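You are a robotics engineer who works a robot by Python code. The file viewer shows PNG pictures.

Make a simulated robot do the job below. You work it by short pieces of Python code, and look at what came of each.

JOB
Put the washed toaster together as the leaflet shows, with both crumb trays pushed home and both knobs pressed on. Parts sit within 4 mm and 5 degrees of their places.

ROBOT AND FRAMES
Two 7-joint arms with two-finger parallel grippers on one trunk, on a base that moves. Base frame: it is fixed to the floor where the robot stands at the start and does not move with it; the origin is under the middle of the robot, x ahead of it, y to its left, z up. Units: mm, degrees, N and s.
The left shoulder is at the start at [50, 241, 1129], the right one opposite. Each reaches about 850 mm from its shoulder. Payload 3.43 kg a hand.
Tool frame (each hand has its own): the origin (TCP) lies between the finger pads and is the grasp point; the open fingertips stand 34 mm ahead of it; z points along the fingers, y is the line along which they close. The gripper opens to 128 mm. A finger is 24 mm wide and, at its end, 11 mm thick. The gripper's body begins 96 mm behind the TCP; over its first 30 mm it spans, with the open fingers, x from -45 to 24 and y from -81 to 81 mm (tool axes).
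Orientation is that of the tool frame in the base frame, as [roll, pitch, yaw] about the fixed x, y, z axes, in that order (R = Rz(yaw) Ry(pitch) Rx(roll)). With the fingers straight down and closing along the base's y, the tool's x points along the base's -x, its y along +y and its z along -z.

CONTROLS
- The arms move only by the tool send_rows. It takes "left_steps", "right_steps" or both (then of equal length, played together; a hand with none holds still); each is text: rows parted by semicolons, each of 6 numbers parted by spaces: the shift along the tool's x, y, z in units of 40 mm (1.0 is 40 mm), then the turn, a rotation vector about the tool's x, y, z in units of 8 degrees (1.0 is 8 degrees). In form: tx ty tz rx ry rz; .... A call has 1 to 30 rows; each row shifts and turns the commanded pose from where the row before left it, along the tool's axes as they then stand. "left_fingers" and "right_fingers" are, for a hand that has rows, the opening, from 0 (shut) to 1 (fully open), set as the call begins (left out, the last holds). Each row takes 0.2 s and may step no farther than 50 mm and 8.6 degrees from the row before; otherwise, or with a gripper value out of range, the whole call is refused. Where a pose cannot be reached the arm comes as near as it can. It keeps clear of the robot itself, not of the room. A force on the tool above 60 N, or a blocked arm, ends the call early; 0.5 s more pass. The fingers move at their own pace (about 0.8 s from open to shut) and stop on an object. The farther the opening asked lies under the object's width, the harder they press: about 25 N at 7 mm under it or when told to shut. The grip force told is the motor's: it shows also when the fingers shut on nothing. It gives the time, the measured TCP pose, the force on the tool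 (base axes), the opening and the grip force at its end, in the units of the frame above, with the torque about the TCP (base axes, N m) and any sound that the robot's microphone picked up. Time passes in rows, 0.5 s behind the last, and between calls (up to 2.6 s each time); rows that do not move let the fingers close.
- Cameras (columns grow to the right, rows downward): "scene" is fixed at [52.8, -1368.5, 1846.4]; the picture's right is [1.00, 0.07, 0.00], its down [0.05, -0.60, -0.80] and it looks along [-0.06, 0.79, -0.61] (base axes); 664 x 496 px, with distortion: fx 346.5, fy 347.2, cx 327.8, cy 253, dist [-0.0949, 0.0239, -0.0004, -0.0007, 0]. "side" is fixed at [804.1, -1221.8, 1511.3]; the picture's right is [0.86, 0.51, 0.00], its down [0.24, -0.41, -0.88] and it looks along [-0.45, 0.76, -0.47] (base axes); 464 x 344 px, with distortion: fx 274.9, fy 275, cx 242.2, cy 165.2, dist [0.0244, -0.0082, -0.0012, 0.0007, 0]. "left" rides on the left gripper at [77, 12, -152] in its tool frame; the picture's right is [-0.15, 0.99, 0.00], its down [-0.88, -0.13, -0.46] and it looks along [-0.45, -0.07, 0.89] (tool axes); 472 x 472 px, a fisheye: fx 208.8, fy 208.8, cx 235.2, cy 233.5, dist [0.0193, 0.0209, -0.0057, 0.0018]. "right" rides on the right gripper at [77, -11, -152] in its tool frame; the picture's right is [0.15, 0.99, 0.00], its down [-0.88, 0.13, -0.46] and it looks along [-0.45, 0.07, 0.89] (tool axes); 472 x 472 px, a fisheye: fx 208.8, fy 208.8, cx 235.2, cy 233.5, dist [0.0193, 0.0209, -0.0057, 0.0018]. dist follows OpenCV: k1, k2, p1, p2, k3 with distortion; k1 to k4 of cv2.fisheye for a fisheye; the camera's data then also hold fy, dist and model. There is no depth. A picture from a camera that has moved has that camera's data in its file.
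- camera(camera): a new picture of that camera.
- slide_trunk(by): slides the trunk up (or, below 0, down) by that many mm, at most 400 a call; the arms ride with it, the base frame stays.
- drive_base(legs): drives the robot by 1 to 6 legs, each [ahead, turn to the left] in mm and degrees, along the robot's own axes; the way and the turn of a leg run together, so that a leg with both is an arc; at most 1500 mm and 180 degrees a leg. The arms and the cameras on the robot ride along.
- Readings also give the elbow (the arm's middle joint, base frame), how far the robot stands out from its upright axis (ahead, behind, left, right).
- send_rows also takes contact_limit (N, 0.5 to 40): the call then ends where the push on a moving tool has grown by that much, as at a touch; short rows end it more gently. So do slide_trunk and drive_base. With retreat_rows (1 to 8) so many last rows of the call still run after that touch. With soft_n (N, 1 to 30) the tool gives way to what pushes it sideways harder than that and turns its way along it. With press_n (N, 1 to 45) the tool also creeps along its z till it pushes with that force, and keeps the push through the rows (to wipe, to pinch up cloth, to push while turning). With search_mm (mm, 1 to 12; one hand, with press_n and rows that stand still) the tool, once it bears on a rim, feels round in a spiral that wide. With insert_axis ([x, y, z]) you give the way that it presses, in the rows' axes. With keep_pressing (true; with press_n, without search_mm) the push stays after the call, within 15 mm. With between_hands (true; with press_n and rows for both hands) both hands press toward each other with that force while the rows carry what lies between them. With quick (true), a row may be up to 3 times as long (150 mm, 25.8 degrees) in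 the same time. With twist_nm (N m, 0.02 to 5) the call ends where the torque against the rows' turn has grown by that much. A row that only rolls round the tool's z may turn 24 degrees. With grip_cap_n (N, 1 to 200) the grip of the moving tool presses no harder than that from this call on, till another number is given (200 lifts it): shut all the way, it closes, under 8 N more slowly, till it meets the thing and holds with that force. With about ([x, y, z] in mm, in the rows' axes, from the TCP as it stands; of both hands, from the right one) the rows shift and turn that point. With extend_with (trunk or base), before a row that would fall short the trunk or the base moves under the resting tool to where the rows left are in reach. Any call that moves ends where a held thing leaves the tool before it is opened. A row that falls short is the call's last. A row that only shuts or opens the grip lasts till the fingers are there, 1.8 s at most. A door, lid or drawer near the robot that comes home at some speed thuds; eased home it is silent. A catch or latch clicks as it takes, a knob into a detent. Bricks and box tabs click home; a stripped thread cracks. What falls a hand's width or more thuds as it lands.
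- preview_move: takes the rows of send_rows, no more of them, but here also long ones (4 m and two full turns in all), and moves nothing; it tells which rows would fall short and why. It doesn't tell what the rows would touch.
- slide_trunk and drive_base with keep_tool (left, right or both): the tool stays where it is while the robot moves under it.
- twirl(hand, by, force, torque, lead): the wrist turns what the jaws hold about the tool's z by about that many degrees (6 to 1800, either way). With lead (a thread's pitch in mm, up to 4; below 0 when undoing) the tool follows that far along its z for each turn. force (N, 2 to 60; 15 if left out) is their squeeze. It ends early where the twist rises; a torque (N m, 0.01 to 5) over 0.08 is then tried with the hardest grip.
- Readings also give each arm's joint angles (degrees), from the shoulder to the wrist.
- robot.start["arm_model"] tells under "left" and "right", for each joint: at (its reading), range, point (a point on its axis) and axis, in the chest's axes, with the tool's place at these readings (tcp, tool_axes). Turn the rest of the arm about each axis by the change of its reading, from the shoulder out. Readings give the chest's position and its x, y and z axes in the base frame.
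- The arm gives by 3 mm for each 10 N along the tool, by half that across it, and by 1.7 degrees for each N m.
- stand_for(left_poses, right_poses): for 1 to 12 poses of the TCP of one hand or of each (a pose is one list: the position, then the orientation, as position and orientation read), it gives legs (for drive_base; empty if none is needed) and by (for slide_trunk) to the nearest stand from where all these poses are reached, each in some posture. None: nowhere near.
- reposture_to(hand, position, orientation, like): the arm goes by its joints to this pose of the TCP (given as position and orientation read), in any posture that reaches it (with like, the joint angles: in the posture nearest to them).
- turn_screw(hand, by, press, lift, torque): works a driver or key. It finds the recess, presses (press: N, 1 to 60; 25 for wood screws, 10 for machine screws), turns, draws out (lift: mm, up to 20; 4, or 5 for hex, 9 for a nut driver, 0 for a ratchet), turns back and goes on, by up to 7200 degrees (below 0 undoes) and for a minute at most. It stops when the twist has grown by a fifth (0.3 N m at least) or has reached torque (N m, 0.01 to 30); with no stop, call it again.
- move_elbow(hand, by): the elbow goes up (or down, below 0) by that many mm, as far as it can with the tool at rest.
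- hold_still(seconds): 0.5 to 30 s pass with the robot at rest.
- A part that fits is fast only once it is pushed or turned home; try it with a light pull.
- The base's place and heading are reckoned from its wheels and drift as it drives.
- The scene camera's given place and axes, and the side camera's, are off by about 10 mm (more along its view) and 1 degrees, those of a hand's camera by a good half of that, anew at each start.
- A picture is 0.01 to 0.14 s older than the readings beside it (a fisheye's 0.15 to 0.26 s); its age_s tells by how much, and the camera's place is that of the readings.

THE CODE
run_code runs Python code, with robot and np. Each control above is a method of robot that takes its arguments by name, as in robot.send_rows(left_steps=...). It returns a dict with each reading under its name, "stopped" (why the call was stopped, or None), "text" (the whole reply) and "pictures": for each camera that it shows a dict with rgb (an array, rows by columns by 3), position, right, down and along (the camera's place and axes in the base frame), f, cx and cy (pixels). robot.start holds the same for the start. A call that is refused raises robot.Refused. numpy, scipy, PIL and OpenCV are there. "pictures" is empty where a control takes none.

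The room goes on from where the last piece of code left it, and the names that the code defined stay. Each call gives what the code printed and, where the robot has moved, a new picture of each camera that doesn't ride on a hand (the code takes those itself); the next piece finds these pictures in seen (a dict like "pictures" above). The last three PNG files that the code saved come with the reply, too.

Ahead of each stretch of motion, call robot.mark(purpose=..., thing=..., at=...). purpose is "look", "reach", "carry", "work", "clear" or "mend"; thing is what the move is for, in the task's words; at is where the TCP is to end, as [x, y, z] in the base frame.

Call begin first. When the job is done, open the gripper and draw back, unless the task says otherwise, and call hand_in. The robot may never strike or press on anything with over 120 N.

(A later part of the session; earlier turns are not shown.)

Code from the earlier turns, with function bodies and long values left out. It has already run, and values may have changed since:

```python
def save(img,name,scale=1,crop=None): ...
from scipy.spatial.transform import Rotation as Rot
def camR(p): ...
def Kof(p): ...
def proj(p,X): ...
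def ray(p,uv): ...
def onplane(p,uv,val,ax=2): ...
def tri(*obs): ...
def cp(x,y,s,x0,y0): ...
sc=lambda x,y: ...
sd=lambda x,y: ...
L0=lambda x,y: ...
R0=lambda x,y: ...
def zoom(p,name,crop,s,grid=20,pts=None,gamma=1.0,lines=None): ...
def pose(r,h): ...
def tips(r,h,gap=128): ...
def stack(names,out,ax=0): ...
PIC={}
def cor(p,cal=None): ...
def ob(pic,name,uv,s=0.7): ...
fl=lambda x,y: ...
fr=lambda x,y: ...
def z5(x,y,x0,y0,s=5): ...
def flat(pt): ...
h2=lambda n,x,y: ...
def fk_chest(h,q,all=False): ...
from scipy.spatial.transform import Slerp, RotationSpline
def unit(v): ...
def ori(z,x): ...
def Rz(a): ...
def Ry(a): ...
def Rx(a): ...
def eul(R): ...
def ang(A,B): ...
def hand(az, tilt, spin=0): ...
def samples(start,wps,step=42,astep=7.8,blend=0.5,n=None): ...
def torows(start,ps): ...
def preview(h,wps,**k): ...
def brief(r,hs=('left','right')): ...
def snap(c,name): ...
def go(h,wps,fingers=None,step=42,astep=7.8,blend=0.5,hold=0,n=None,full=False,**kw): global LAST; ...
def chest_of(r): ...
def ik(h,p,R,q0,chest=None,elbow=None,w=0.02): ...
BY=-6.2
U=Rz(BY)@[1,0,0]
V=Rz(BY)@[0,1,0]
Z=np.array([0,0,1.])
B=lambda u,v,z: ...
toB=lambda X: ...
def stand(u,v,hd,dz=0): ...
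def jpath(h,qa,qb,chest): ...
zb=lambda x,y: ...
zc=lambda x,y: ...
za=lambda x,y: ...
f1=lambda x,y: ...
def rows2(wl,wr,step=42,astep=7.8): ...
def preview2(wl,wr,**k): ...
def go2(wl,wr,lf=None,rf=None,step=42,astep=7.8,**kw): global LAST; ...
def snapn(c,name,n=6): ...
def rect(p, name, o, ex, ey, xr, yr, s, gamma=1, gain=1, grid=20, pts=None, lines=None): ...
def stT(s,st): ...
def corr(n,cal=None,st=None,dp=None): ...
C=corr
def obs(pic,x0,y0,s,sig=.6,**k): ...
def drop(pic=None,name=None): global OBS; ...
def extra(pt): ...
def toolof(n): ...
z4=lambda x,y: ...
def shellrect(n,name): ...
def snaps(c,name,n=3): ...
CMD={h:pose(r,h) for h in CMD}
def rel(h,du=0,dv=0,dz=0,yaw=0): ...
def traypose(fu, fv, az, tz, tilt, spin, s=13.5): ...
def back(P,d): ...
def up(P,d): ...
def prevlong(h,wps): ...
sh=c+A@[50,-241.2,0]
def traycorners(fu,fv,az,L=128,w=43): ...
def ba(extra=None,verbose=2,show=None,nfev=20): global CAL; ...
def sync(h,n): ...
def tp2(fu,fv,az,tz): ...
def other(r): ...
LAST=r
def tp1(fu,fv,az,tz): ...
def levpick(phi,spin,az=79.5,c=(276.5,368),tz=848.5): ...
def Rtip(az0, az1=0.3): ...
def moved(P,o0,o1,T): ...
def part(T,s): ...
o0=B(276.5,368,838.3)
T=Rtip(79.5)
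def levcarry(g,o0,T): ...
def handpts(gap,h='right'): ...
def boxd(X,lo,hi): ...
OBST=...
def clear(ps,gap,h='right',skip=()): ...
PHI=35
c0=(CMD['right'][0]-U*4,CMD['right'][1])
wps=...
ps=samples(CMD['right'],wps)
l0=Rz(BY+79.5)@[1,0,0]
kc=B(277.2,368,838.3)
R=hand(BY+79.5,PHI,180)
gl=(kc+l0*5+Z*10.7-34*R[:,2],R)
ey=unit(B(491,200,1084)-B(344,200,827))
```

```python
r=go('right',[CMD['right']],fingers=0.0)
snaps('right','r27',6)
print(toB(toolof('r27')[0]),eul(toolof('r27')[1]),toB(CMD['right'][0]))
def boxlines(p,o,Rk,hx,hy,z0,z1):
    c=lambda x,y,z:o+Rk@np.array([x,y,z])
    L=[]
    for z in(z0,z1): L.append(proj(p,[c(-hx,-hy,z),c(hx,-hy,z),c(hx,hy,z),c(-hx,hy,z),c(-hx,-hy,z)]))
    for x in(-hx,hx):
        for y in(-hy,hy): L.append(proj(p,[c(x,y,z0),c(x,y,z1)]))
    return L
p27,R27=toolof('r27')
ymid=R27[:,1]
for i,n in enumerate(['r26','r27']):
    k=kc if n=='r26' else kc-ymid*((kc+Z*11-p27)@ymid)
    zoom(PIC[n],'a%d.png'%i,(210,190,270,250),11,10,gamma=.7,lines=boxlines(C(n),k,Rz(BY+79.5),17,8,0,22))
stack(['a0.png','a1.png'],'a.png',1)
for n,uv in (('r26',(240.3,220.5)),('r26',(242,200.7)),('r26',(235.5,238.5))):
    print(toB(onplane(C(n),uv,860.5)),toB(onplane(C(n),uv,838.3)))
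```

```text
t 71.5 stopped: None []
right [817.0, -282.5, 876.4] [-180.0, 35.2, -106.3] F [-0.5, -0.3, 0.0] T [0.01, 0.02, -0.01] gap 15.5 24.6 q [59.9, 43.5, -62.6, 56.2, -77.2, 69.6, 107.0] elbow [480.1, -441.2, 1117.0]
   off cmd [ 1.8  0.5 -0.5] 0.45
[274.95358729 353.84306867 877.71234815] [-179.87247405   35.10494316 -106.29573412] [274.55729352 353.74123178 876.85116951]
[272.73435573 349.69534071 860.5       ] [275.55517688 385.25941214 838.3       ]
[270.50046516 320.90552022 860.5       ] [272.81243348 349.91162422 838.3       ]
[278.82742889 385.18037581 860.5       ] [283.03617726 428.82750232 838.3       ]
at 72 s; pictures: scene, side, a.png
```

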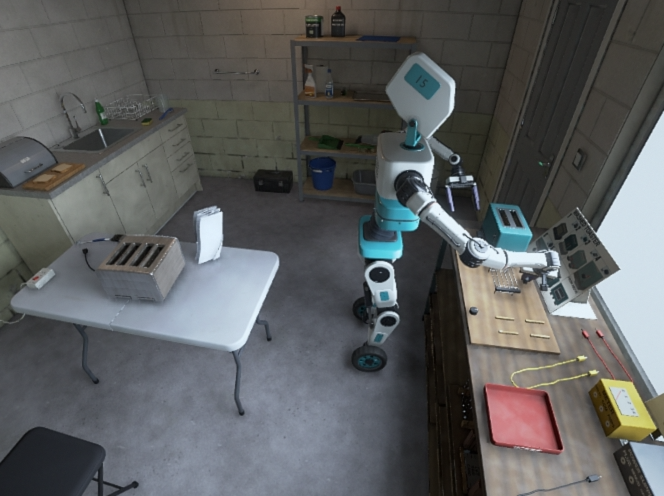

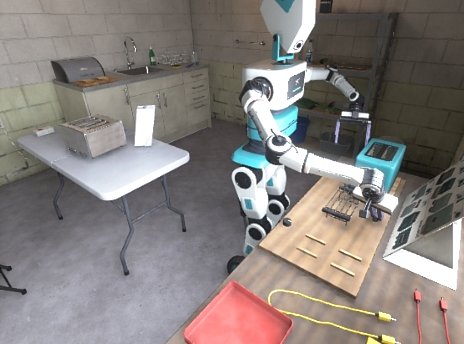

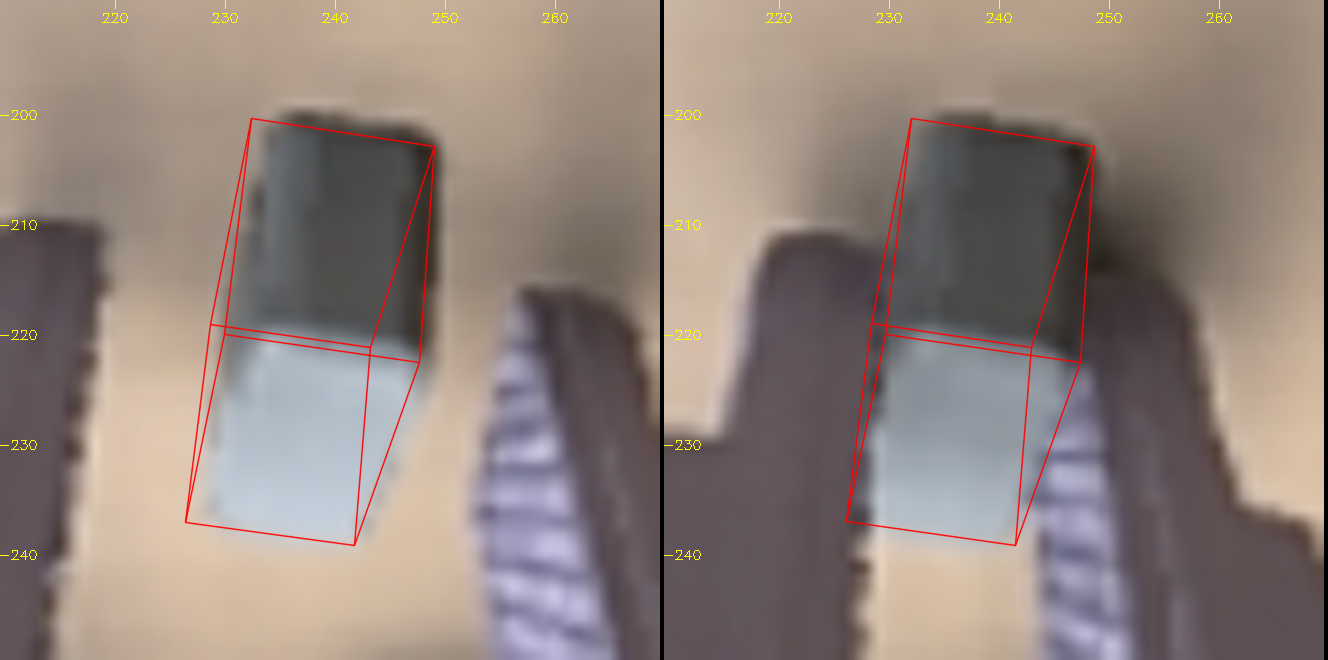

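```python
k=B(276.9,368,838.1);k=k-ymid*((k+Z*11-p27)@ymid)
Kt=R27.T@(k-p27)
nt=R27.T@(-Z);nt[1]=0;nt=unit(nt);lt=np.cross(nt,[0,1,0]);lt*=np.sign(lt@(R27.T@l0));At=np.stack([nt,lt,np.cross(nt,lt)],1)
print(Kt,At)
def knobpose(u,v,z,az=0.3,Kt_=None,At_=None):
    Kt_=Kt if Kt_ is None else Kt_;At_=At if At_ is None else At_
    R=Rz(BY+az)@At_.T;return (B(u,v,z)-R@Kt_,R)
o=[(C('r22'),(302.6,11.8)),(C('r23'),(286.5,236.3)),(C('l22'),(249.3,269)),(C('r15'),(353.5,19.5)),(C('l2'),cp(195,290,11,175,192)),(C('r1'),cp(912,826,10,45,140)),(C('l7'),cp(312,1133,6,130,100))]
X,e=tri(*o);print(toB(X),e)
X,e=tri(*o[:2]);print(toB(X),e)
X,e=tri(*o[:4]);print(toB(X),e)
CMD['right']=(0.5*(p27+pose(LAST,'right')[0]),R27)
g=CMD['right'];T=knobpose(0,0,0)[1]@g[1].T;o0=g[0]+g[1]@Kt
wps=levcarry(g,o0,T)
wps[-1]=knobpose(117,501,967.5)
ps=samples(g,wps,38,7);print(len(ps),clear(ps,16));preview('right',wps,step=38,astep=7)
```

```text
[11.09851653  0.02002971 40.61697034] [[ 0.57507679 -0.81809944  0.        ]
 [ 0.          0.         -1.        ]
 [ 0.81809944  0.57507679  0.        ]]
[125.9449642  499.92606053 966.3       ] [[-0.5, 0.8], [-3.1, 2.4], [0.4, 0.6], [1.6, 0.6], [-0.2, -0.5], [0.7, 0.4], [0.7, 0.0]]
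[127.25674464 498.96209369 966.1       ] [[0.9, 0.0], [-1.1, -0.2]]
[125.80013368 499.40738517 965.9       ] [[0.1, 1.6], [-2.4, 2.5], [0.3, 0.4], [1.4, 1.2]]
18 {'toasterf': (20.9, 17), 'rackf': (41.1, 0), 'stemf': (14.0, 17), 'boardf': (40.9, 0)}
18 rows: every row is in reach
at 72 s; pictures: scene, side
```

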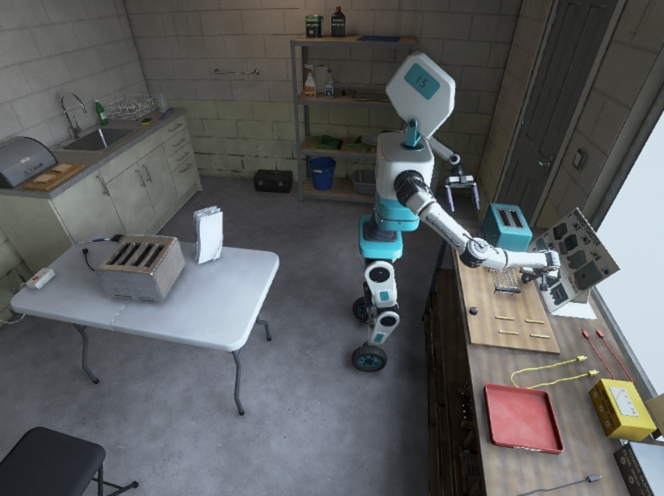

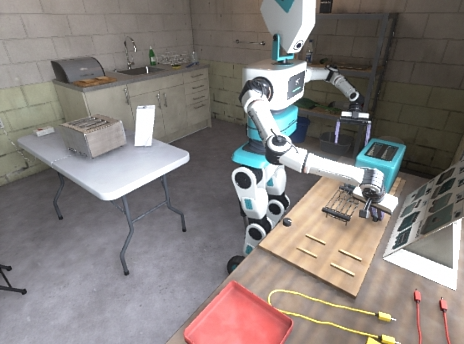

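```python
wps[-1]=knobpose(116,500,966.4)
robot.mark(purpose='carry',thing='lever knob',at=knobpose(134,500,966.4)[0].round().tolist())
r=go('right',wps,step=38,astep=7,hold=2)
snaps('right','r28',8);snaps('left','l28',8)
p,R=toolof('r28');print(toB(p+R@Kt),eul(R@At),toB(CMD['right'][0]+CMD['right'][1]@Kt))
def stemlines(q,u=126.3,v=499.8,z=966.3): return boxlines(q,B(u,v,z),Rz(BY+.3)@Ry(90),1,4,0,10)
zoom(PIC['r28'],'a1.png',(205,165,275,250),10,10,gamma=.6)
zoom(PIC['r28'],'a2.png',(205,165,275,250),10,10,gamma=.6,lines=boxlines(C('r28'),p+R@Kt,R@At@Ry(-90),8,18,0,22)+stemlines(C('r28')))
stack(['a1.png','a2.png'],'a.png',1)
zoom(PIC['l28'],'b1.png',(215,250,265,295),14,5,gamma=.6)
zoom(PIC['l28'],'b2.png',(215,250,265,295),14,5,gamma=.6,lines=boxlines(C('l28'),p+R@Kt,R@At@Ry(-90),8,18,0,22)+stemlines(C('l28')))
stack(['b1.png','b2.png'],'b.png',1)
zoom(PIC['r28'],'c.png',(40,20,440,320),3,20,gamma=.6)
```

```text
t 76.0 stopped: None []
right [632.6, -129.8, 965.7] [-89.9, 0.2, -60.9] F [-0.1, -0.5, -0.1] T [0.02, 0.03, 0.01] gap 15.5 25.4 q [-27.8, 28.8, -15.8, 127.6, -165.0, 1.3, 91.6] elbow [159.7, -387.3, 977.7]
   off cmd [ 0.1  0.8 -0.7] 0.25
[115.16776225 500.41143218 968.32843764] [ 0.30782054 -0.07843531 -6.14920779] [116.  500.  966.4]
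at 76 s; pictures: scene, side, a.png, b.png, c.png
```

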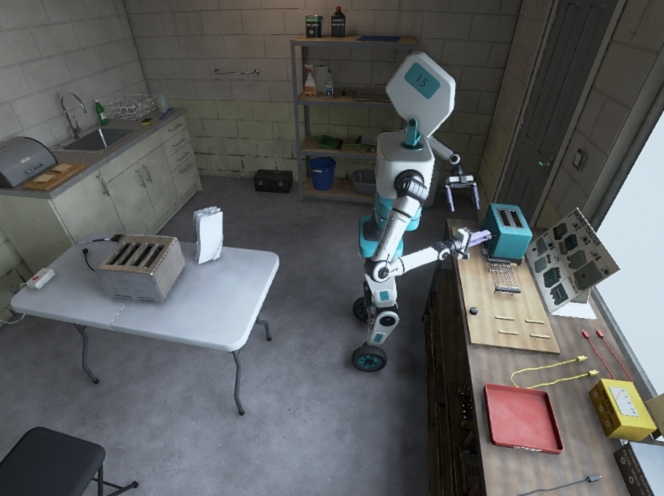

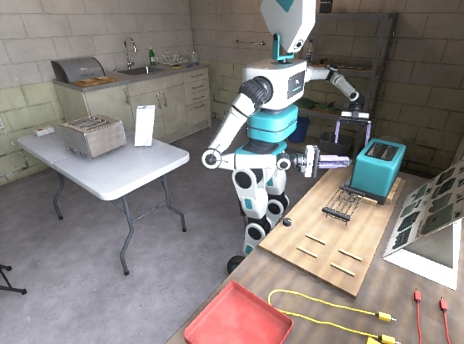

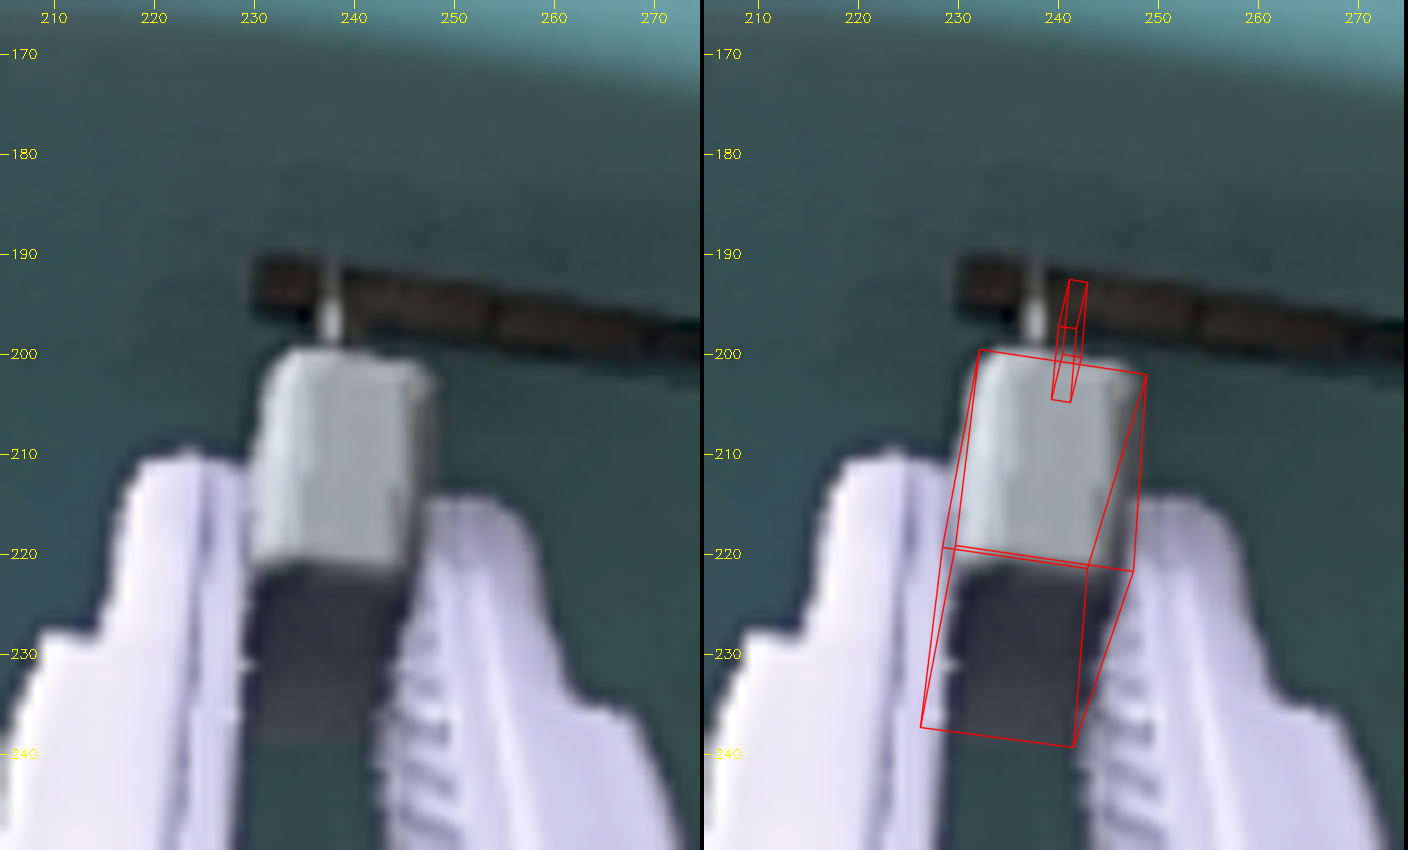

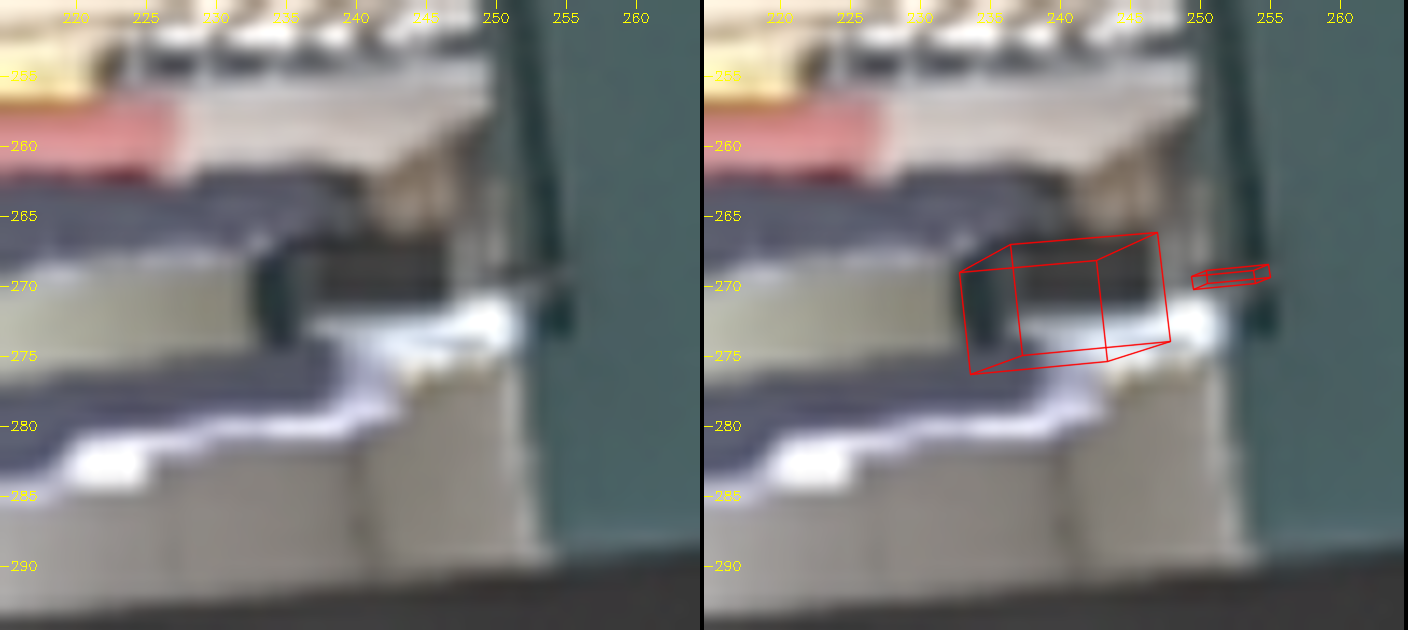

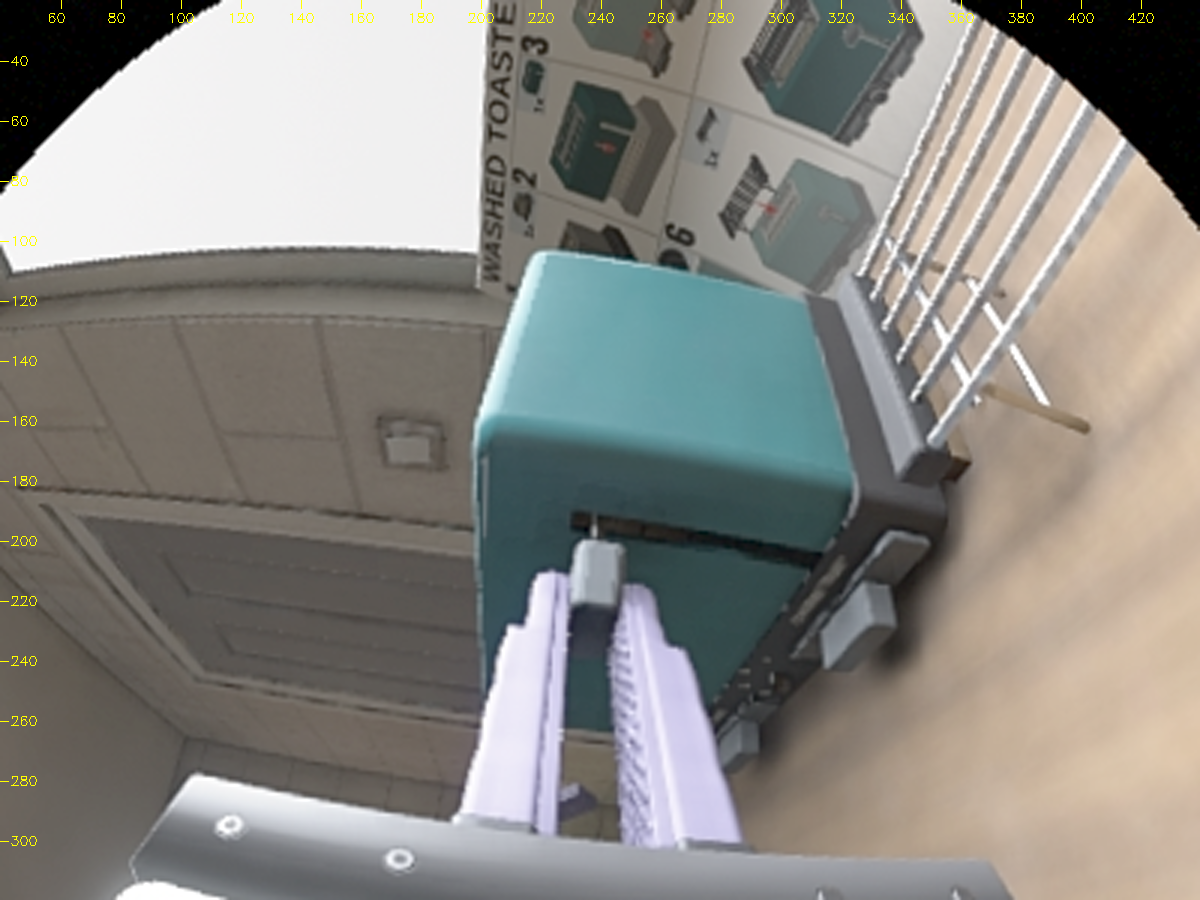

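```python
rect(C('r28'),'a1.png',B(136.5,0,0),V,Z,(560,455),(870,1020),6,gamma=.6,gain=1.2,grid=10)
rect(C('r28'),'a2.png',B(0,466,0),U,Z,(110,300),(870,1020),4,gamma=.8,gain=1.0,grid=10)
stack(['a1.png','a2.png'],'a.png',1)
rect(C('r22'),'b.png',B(136.5,0,0),V,Z,(530,455),(870,970),8,gamma=.6,gain=1.4,grid=10)
print(toB(C('r28')['position']))
```

```text
[ -4.5290029  325.6174114  981.31528757]
at 76 s; pictures: a.png, b.png
```

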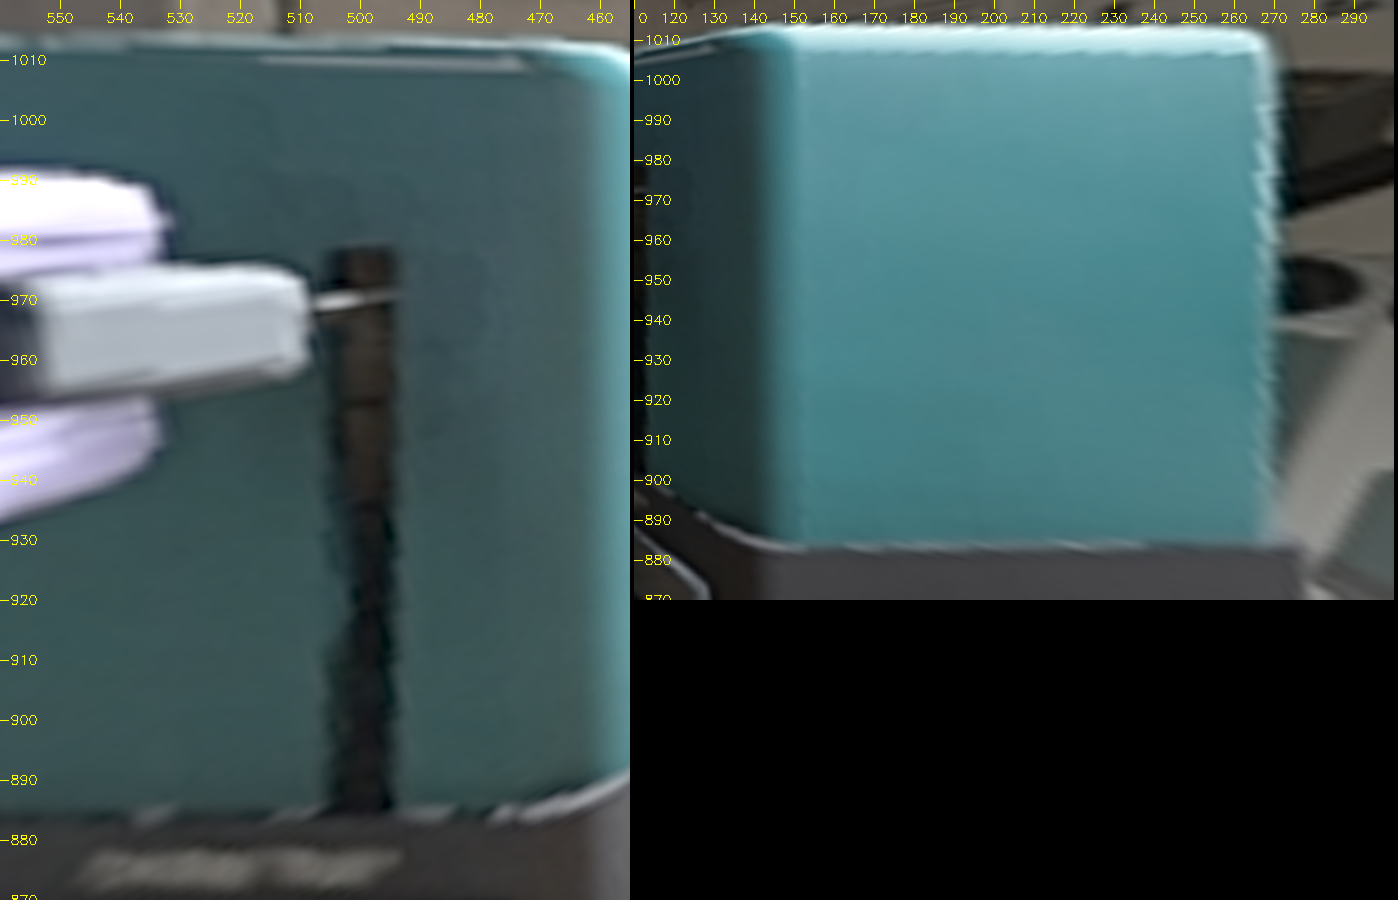

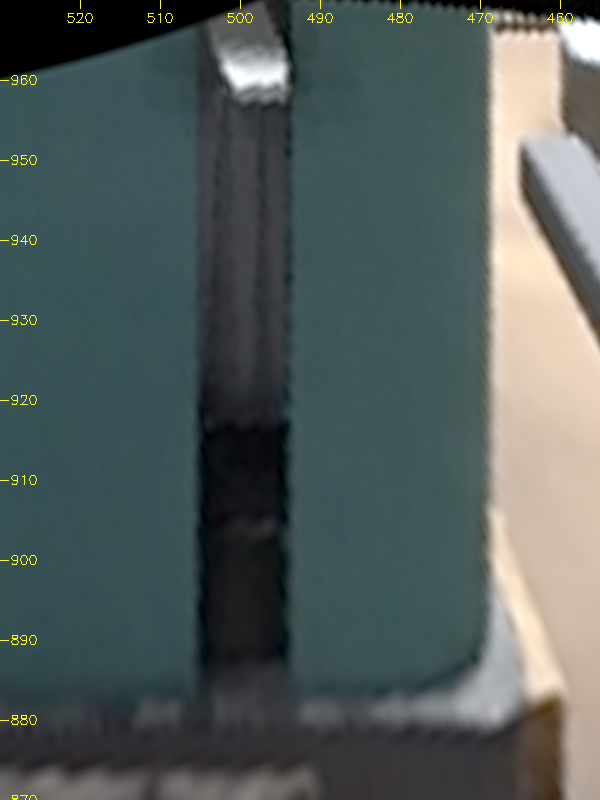

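```python
robot.mark(purpose='work',thing='lever knob',at=knobpose(134,500,967.5)[0].round().tolist())
wps=[rel('right',5,-0.7,1.6),rel('right',25,-0.6,1.6)]
r=go('right',wps,step=2.5,blend=0,contact_limit=7);other(r)
snaps('right','r29',8);snaps('left','l29',8)
p,R=toolof('r29');print(toB(p+R@Kt),eul(R@At),toB(CMD['right'][0]+CMD['right'][1]@Kt))
zoom(PIC['r29'],'a1.png',(205,165,275,250),10,10,gamma=.6)
zoom(PIC['l29'],'a2.png',(220,250,265,295),14,5,gamma=.6)
stack(['a1.png','a2.png'],'a.png',1)
```

```text
t 78.6 stopped: stopped in row 11 (right hand): the force on the tool changed by as much as was asked; the commanded pose now lies on the row's line, as far along as the tool got [('heard', 'snap')]
right [652.1, -133.1, 966.6] [-89.6, 0.2, -60.9] F [-1.5, -1.1, -1.8] T [0.02, -0.08, 0.09] gap 15.4 24.9 q [-23.8, 29.0, -16.0, 125.4, -150.1, 2.4, 78.7] elbow [178.9, -386.0, 973.5]
   off cmd [0. 0. 0.] 0.0
['t: 78.6', 'heard: snap', "stopped in row 11 (right hand): the force on the tool changed by as much as was asked; the commanded pose now lies on the row's line, as far along as the tool got"] {}
[135.29317909 499.19721944 967.37869828] [ 0.34968747 -0.14053734 -6.05999018] [135.83105929 499.5462672  966.82478576]
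at 79 s; pictures: scene, side, a.png
```

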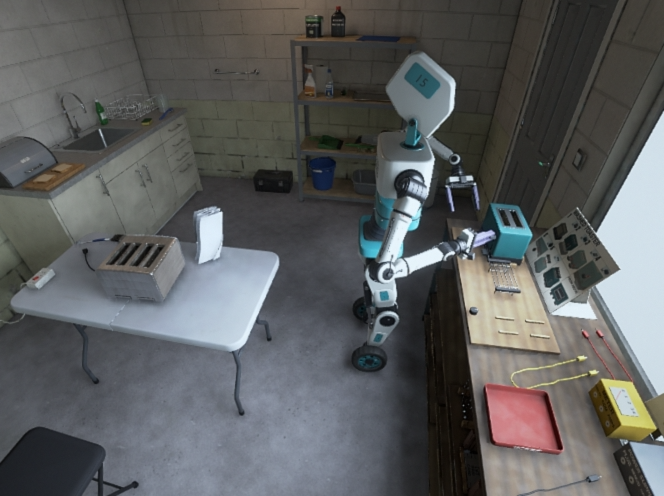

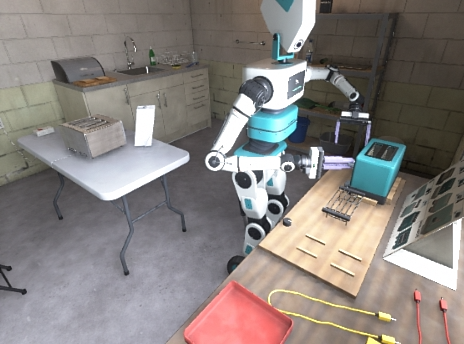

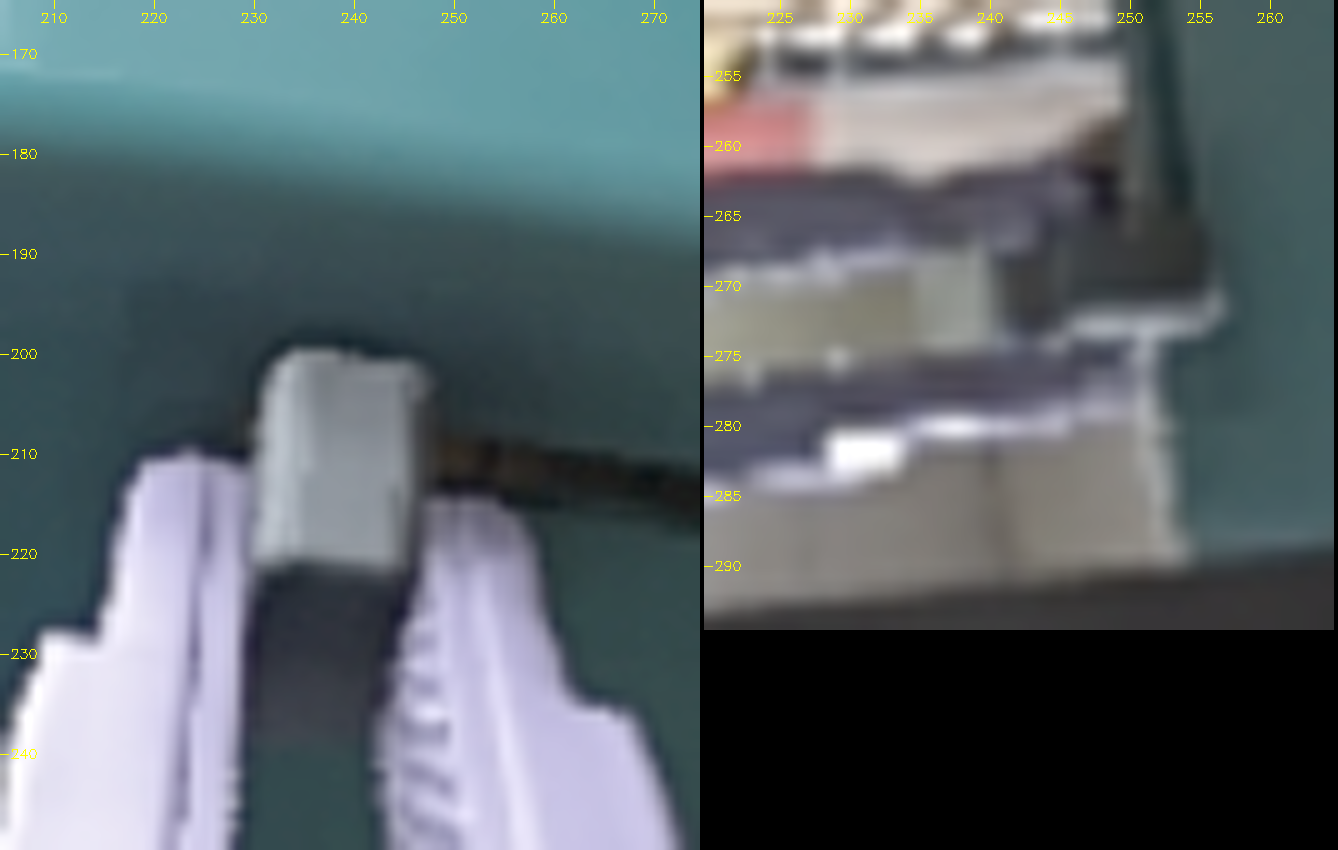

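```python
r=go('right',[rel('right',-3.2,0,0)],step=1.7,hold=3);other(r)
snaps('right','r30',6)
p,R=toolof('r30');print(toB(p+R@Kt),toB(CMD['right'][0]+CMD['right'][1]@Kt))
zoom(PIC['r29'],'a1.png',(205,165,275,250),10,10,gamma=.6);zoom(PIC['r30'],'a2.png',(205,165,275,250),10,10,gamma=.6)
stack(['a1.png','a2.png'],'a.png',1)
for i,n in enumerate(['r1','l2','right0']):
    rect(C(n),'b%d.png'%i,B(0,0,852.5),V,U,(175,125),(0,50),9,gamma=.6,grid=10)
stack(['b0.png','b1.png','b2.png'],'b3.png',1)
zoom(PIC['l19'],'b4.png',(150,225,185,255),14,5,gamma=.5);zoom(PIC['r22'],'b5.png',(168,60,203,90),14,5,gamma=.5);zoom(PIC['r15'],'b6.png',(305,12,335,42),14,5,gamma=.5)
stack(['b4.png','b5.png','b6.png'],'b7.png',1);stack(['b3.png','b7.png'],'b.png')
```

```text
t 79.6 stopped: None []
right [649.7, -133.0, 967.9] [-89.8, 0.2, -61.0] F [2.5, 0.9, -3.4] T [0.03, -0.12, -0.03] gap 15.4 25.1 q [-24.4, 28.5, -15.8, 125.8, -150.3, 2.7, 78.4] elbow [176.5, -384.6, 971.1]
   off cmd [ 0.8 -0.2  1.3] 0.22
['t: 79.6'] {'left_mean force': [-0.06, 0.14, -0.15], 'right_mean force': [2.12, 1.04, -2.88]}
[132.65750287 498.93216874 967.47000048] [132.63105929 499.5462672  966.82478576]
at 80 s; pictures: scene, side, a.png, b.png
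```

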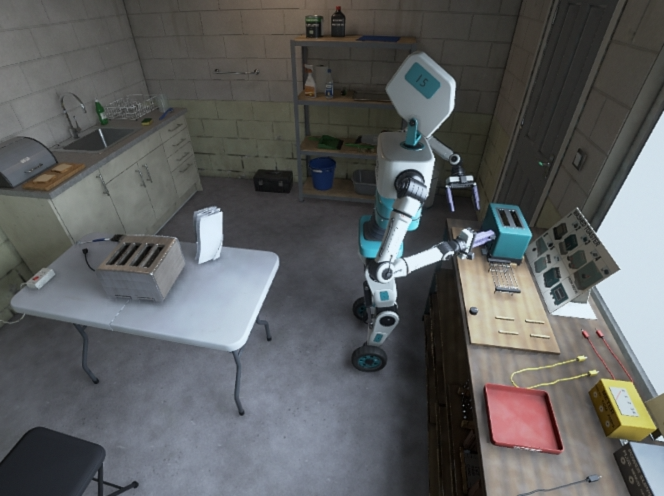

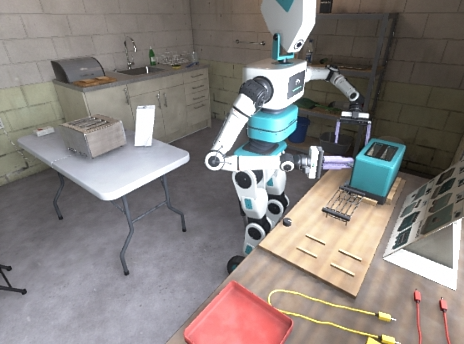

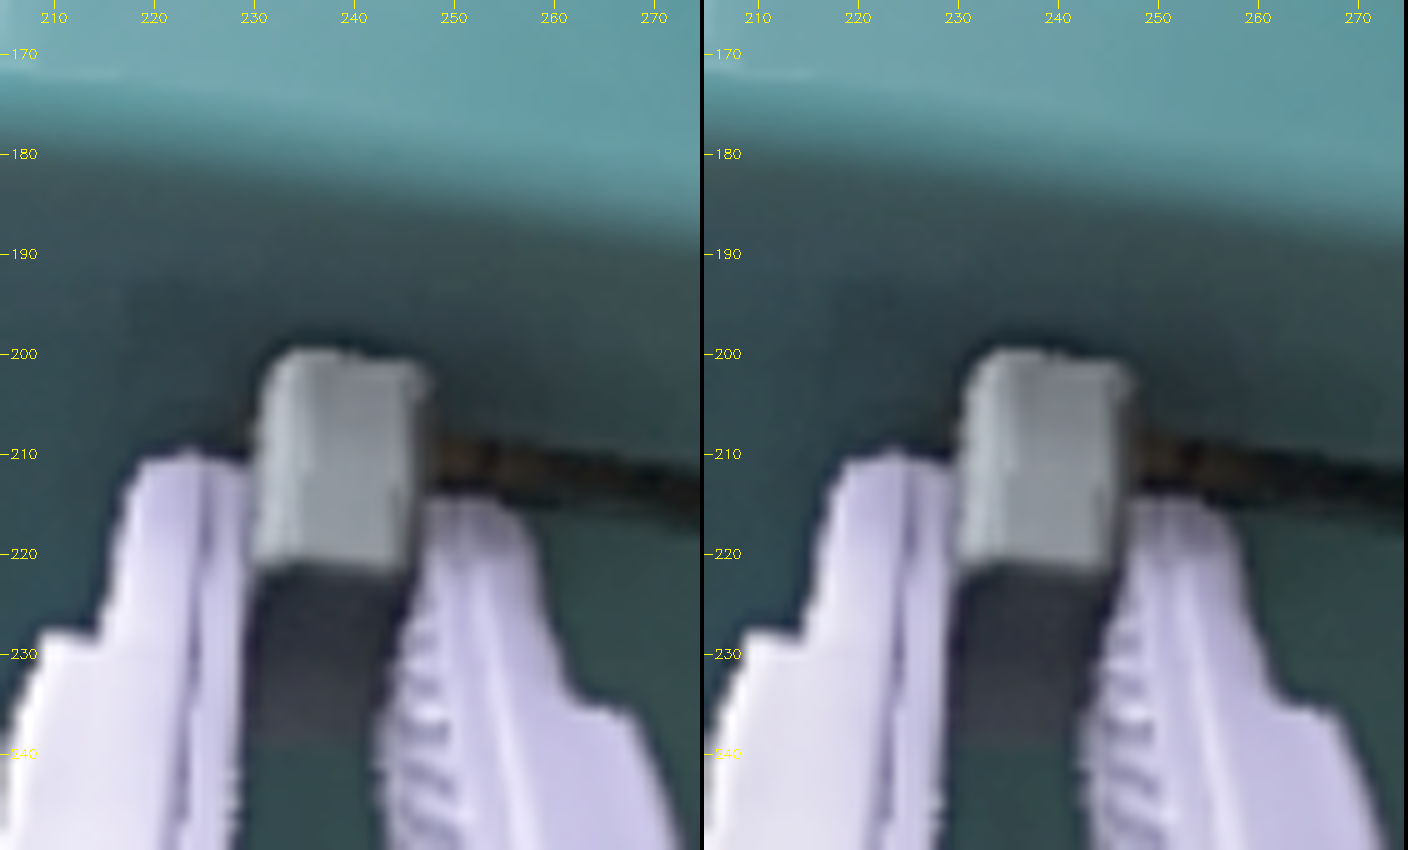

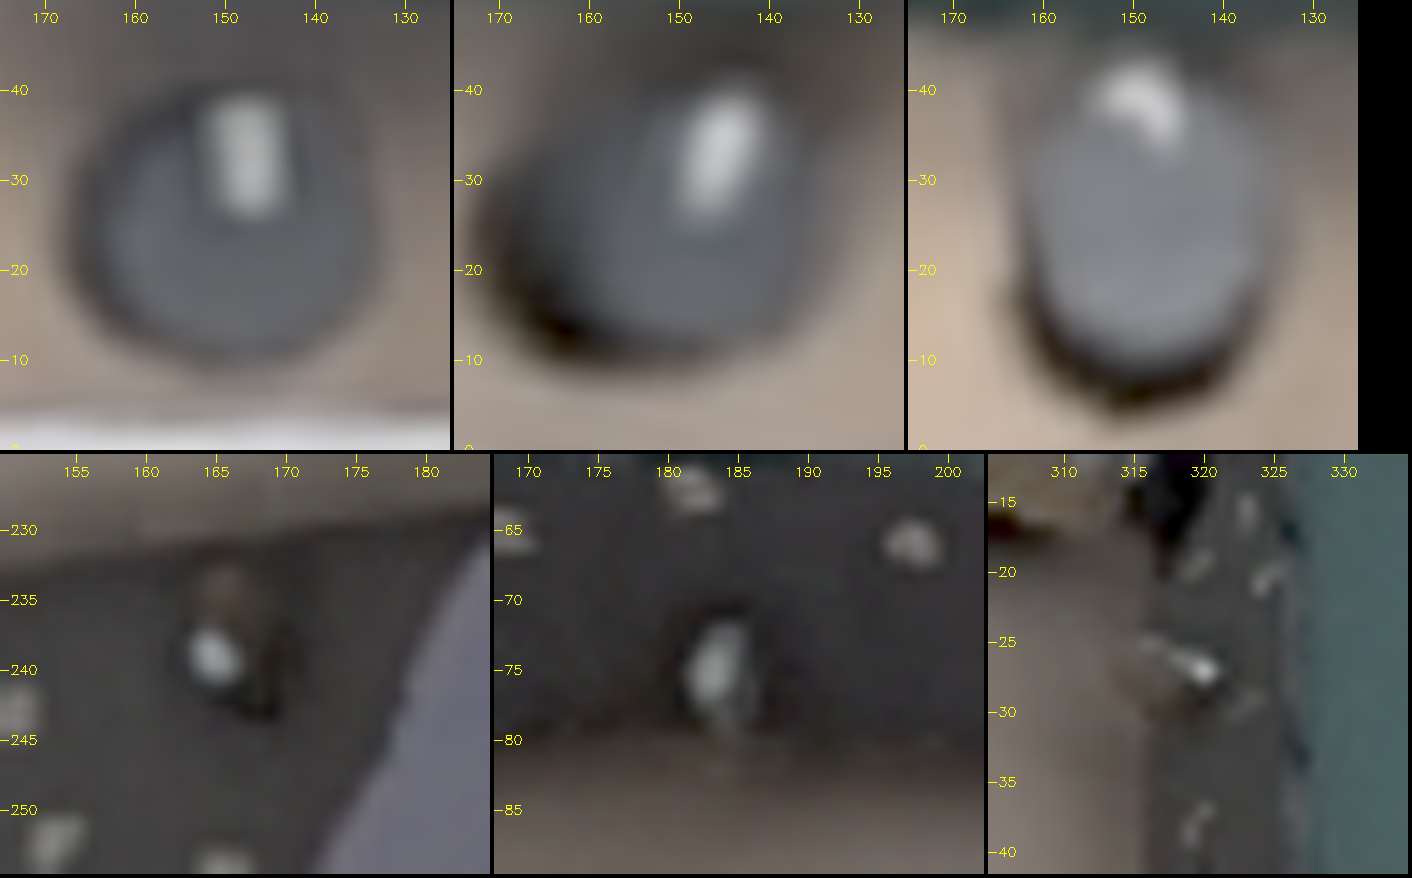

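```python
OBST['knob']=((112,481,958),(137,519,976));OBST.pop('stem');OBST['flange']=((129.5,468,850),(133,562.5,867));OBST['flange2']=((129.5,617.5,850),(133,712,867))
def dialpick(beta,az=0,c=(25.5,149.3),lead=4.2,off=4):
    R=hand(BY+az,-beta,0);m=Rz(BY+az)@[1,0,0]
    corner=B(*c,838.3)+m*off+Z*lead
    return (corner-R@[12,0,34],R)
def Tdial(az,az1=0.3): return Rz(BY+az1)@Ry(-90)@Rz(-BY-az)
def slerp(A,Bm,s): return Slerp([0,1],Rot.from_matrix([A,Bm]))(s).as_matrix()
od=B(25.5,149.3,838.3)
def dialcarry(g,od,T):
    return [up(g,40),moved(g,od,B(60,230,935),part(T,.2)),moved(g,od,B(70,380,945),part(T,.5)),moved(g,od,B(70,520,915),part(T,.8)),moved(g,od,B(85,590,875),T),moved(g,od,B(114,590,863),T)]
for beta in(25,32,38):
    gd=dialpick(beta);T=Tdial(0)
    b0=back(CMD['right'],45)
    w1=[b0,(B(55,370,1000),slerp(b0[1],gd[1],.3)),(B(55,250,990),slerp(b0[1],gd[1],.65)),back(gd,55)]
    w2=dialcarry(gd,od,T)
    print(beta,clear(samples(CMD['right'],w1),30),clear([gd],50),clear(samples(gd,w2),30),clear([moved(gd,od,B(132.5,590,863),T)],38))
    prevlong('right',w1+[gd]+w2+[moved(gd,od,B(140,590,863),T)])
    for P in w1+w2: print(round(np.linalg.norm(P[0]-236*P[1][:,2]-sh)),end=' ')
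    print()
```

```text
25 {'toasterf': (35.8, 0), 'knobf': (18.5, 0)} {'boardf': (4.2, 0)} {'toasterf': (23.1, 13), 'tabRf': (26.0, 13), 'tabLf': (26.0, 13), 'flangef': (19.6, 13), 'flange2f': (19.9, 13), 'boardf': (6.9, 13), 'boardb': (37.6, 13)} {'toasterf': (4.5, 0), 'tabRf': (21.9, 0), 'tabLf': (22.0, 0), 'flangef': (1.0, 0), 'flange2f': (1.4, 0), 'boardf': (6.9, 0), 'boardb': (32.0, 0)}
right every row is in reach
296 269 382 475 456 371 244 262 367 384 
32 {'toasterf': (35.2, 0), 'knobf': (17.7, 0)} {'boardf': (4.2, 0)} {'toasterf': (23.1, 13), 'tabRf': (26.0, 13), 'tabLf': (26.0, 13), 'flangef': (19.6, 13), 'flange2f': (19.9, 13), 'boardf': (8.3, 13)} {'toasterf': (4.5, 0), 'tabRf': (21.9, 0), 'tabLf': (22.0, 0), 'flangef': (1.0, 0), 'flange2f': (1.4, 0), 'boardf': (8.3, 0)}
right right hand would fall short: row 9, 10, 11, 12 (row 9: joint 1, 2 at its end (1 is at the shoulder); short by 65.0 mm and 12.0 degrees; another posture of the arm reaches the last pose; with extend_with the robot looks for a place from which the rows are in reach)
296 276 400 510 485 403 273 264 352 370 
38 {'toasterf': (35.7, 0), 'knobf': (18.3, 0)} {'boardf': (4.2, 0)} {'toasterf': (23.1, 13), 'tabRf': (26.0, 13), 'tabLf': (26.0, 13), 'flangef': (19.6, 13), 'flange2f': (19.9, 13), 'boardf': (9.8, 13)} {'toasterf': (4.5, 0), 'tabRf': (21.9, 0), 'tabLf': (22.0, 0), 'flangef': (1.0, 0), 'flange2f': (1.4, 0), 'boardf': (9.8, 0)}
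right right hand would fall short: row 4, 5, 9, 10, 11, 12 (row 4: joint 1, 2 at its end (1 is at the shoulder); short by 6.0 mm and 2.0 degrees; another posture of the arm reaches the last pose; with extend_with the robot looks for a place from which the rows are in reach)
296 282 415 540 510 430 300 271 344 363
at 80 s; pictures: scene, side
```

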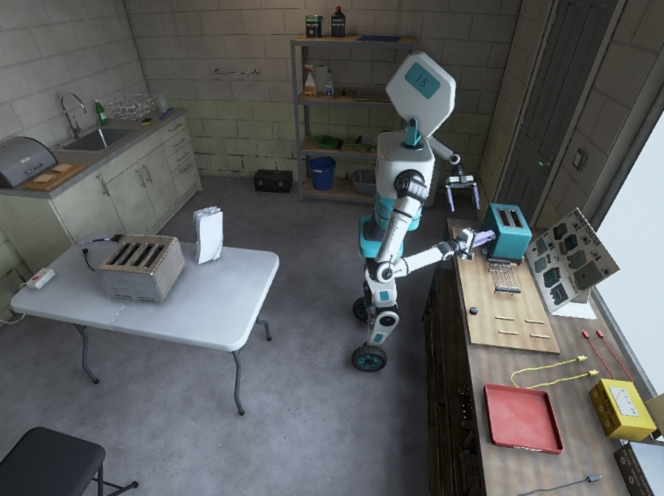

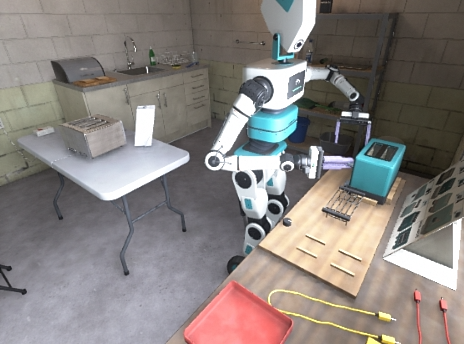

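```python
def simq(ps,q,h='right',every=3):
    out=[]
    for i,P in enumerate(ps):
        q,e,el=ik(h,*P,q)
        if i%every==0 or i==len(ps)-1: out.append((i,q.astype(int).tolist(),e,toB(el).round().astype(int).tolist()))
    return q,out
qn=np.array(LAST['right_joint angles'])
beta=27;gd=dialpick(beta);T=Tdial(0);b0=back(CMD['right'],40)
for w1 in ([b0,(B(55,370,1000),slerp(b0[1],gd[1],.3)),(B(55,250,990),slerp(b0[1],gd[1],.65)),back(gd,55)],
           [b0,(B(75,385,965),slerp(b0[1],gd[1],.3)),(B(80,280,945),slerp(b0[1],gd[1],.65)),back(gd,55)]):
    ps=samples(CMD['right'],w1);q,out=simq(ps,qn);print(clear(ps,30))
    for o in out: print(o)
    w2=dialcarry(gd,od,T)
    q,out=simq(samples(back(gd,55),[gd]+w2),q)
    for o in out: print('  ',o)
    prevlong('right',w1+[gd]+w2+[moved(gd,od,B(140,590,863),T)])
```

```text
{'toasterf': (34.5, 0), 'knobf': (17.4, 0)}
(0, [-32, 35, -12, 129, -149, -2, 80], 0.0, [-373, 153, 1002])
(3, [-54, 73, 17, 137, -132, 2, 94], 0.0, [-295, 35, 1164])
(6, [-48, 68, 38, 128, -74, 48, 44], 0.0, [-303, 40, 1150])
(9, [-47, 83, 42, 113, -66, 70, 37], 0.0, [-243, 30, 1203])
(12, [-53, 102, 39, 97, -63, 80, 25], 0.0, [-168, 46, 1262])
(15, [-65, 119, 36, 83, -64, 86, 15], 0.0, [-91, 90, 1281])
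   (0, [-66, 119, 29, 85, -63, 78, 15], 0.0, [-88, 91, 1279])
   (3, [-48, 113, 29, 105, -72, 79, 31], 0.0, [-133, 69, 1303])
   (6, [-45, 117, 35, 131, -92, 64, 67], 0.0, [-122, 82, 1326])
   (9, [-66, 145, 48, 143, -130, 72, 123], 0.0, [-9, 200, 1324])
   (12, [-66, 147, 40, 144, -156, 65, 133], 114.9, [-5, 209, 1324])
   (14, [-66, 147, 37, 138, -164, 58, 133], 166.1, [-4, 208, 1323])
right every row is in reach
{'toasterf': (33.9, 0), 'rackf': (30.0, 8), 'knobf': (16.3, 0)}
(0, [-32, 35, -13, 129, -149, -2, 80], 0.0, [-372, 153, 1002])
(3, [-36, 71, -2, 132, -134, 3, 93], 0.0, [-282, 43, 1134])
(6, [-35, 75, 17, 124, -76, 37, 44], 0.0, [-263, 36, 1158])
(9, [-39, 99, 17, 110, -56, 50, 30], 0.0, [-189, 40, 1259])
(12, [-48, 115, 20, 95, -51, 66, 19], 0.0, [-127, 73, 1306])
(15, [-58, 127, 18, 83, -53, 78, 10], 0.0, [-74, 114, 1315])
   (0, [-61, 126, 17, 85, -55, 72, 11], 0.0, [-72, 110, 1303])
   (3, [-39, 123, 13, 105, -62, 68, 27], 0.0, [-118, 96, 1351])
   (6, [-33, 131, 17, 131, -85, 48, 67], 0.0, [-115, 124, 1393])
   (9, [-63, 147, 45, 143, -130, 70, 125], 0.0, [-9, 209, 1337])
   (12, [-66, 147, 40, 144, -156, 65, 133], 114.9, [-5, 209, 1324])
   (14, [-66, 147, 37, 138, -164, 58, 133], 166.1, [-4, 208, 1323])
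right every row is in reach
at 80 s; pictures: scene, side
```

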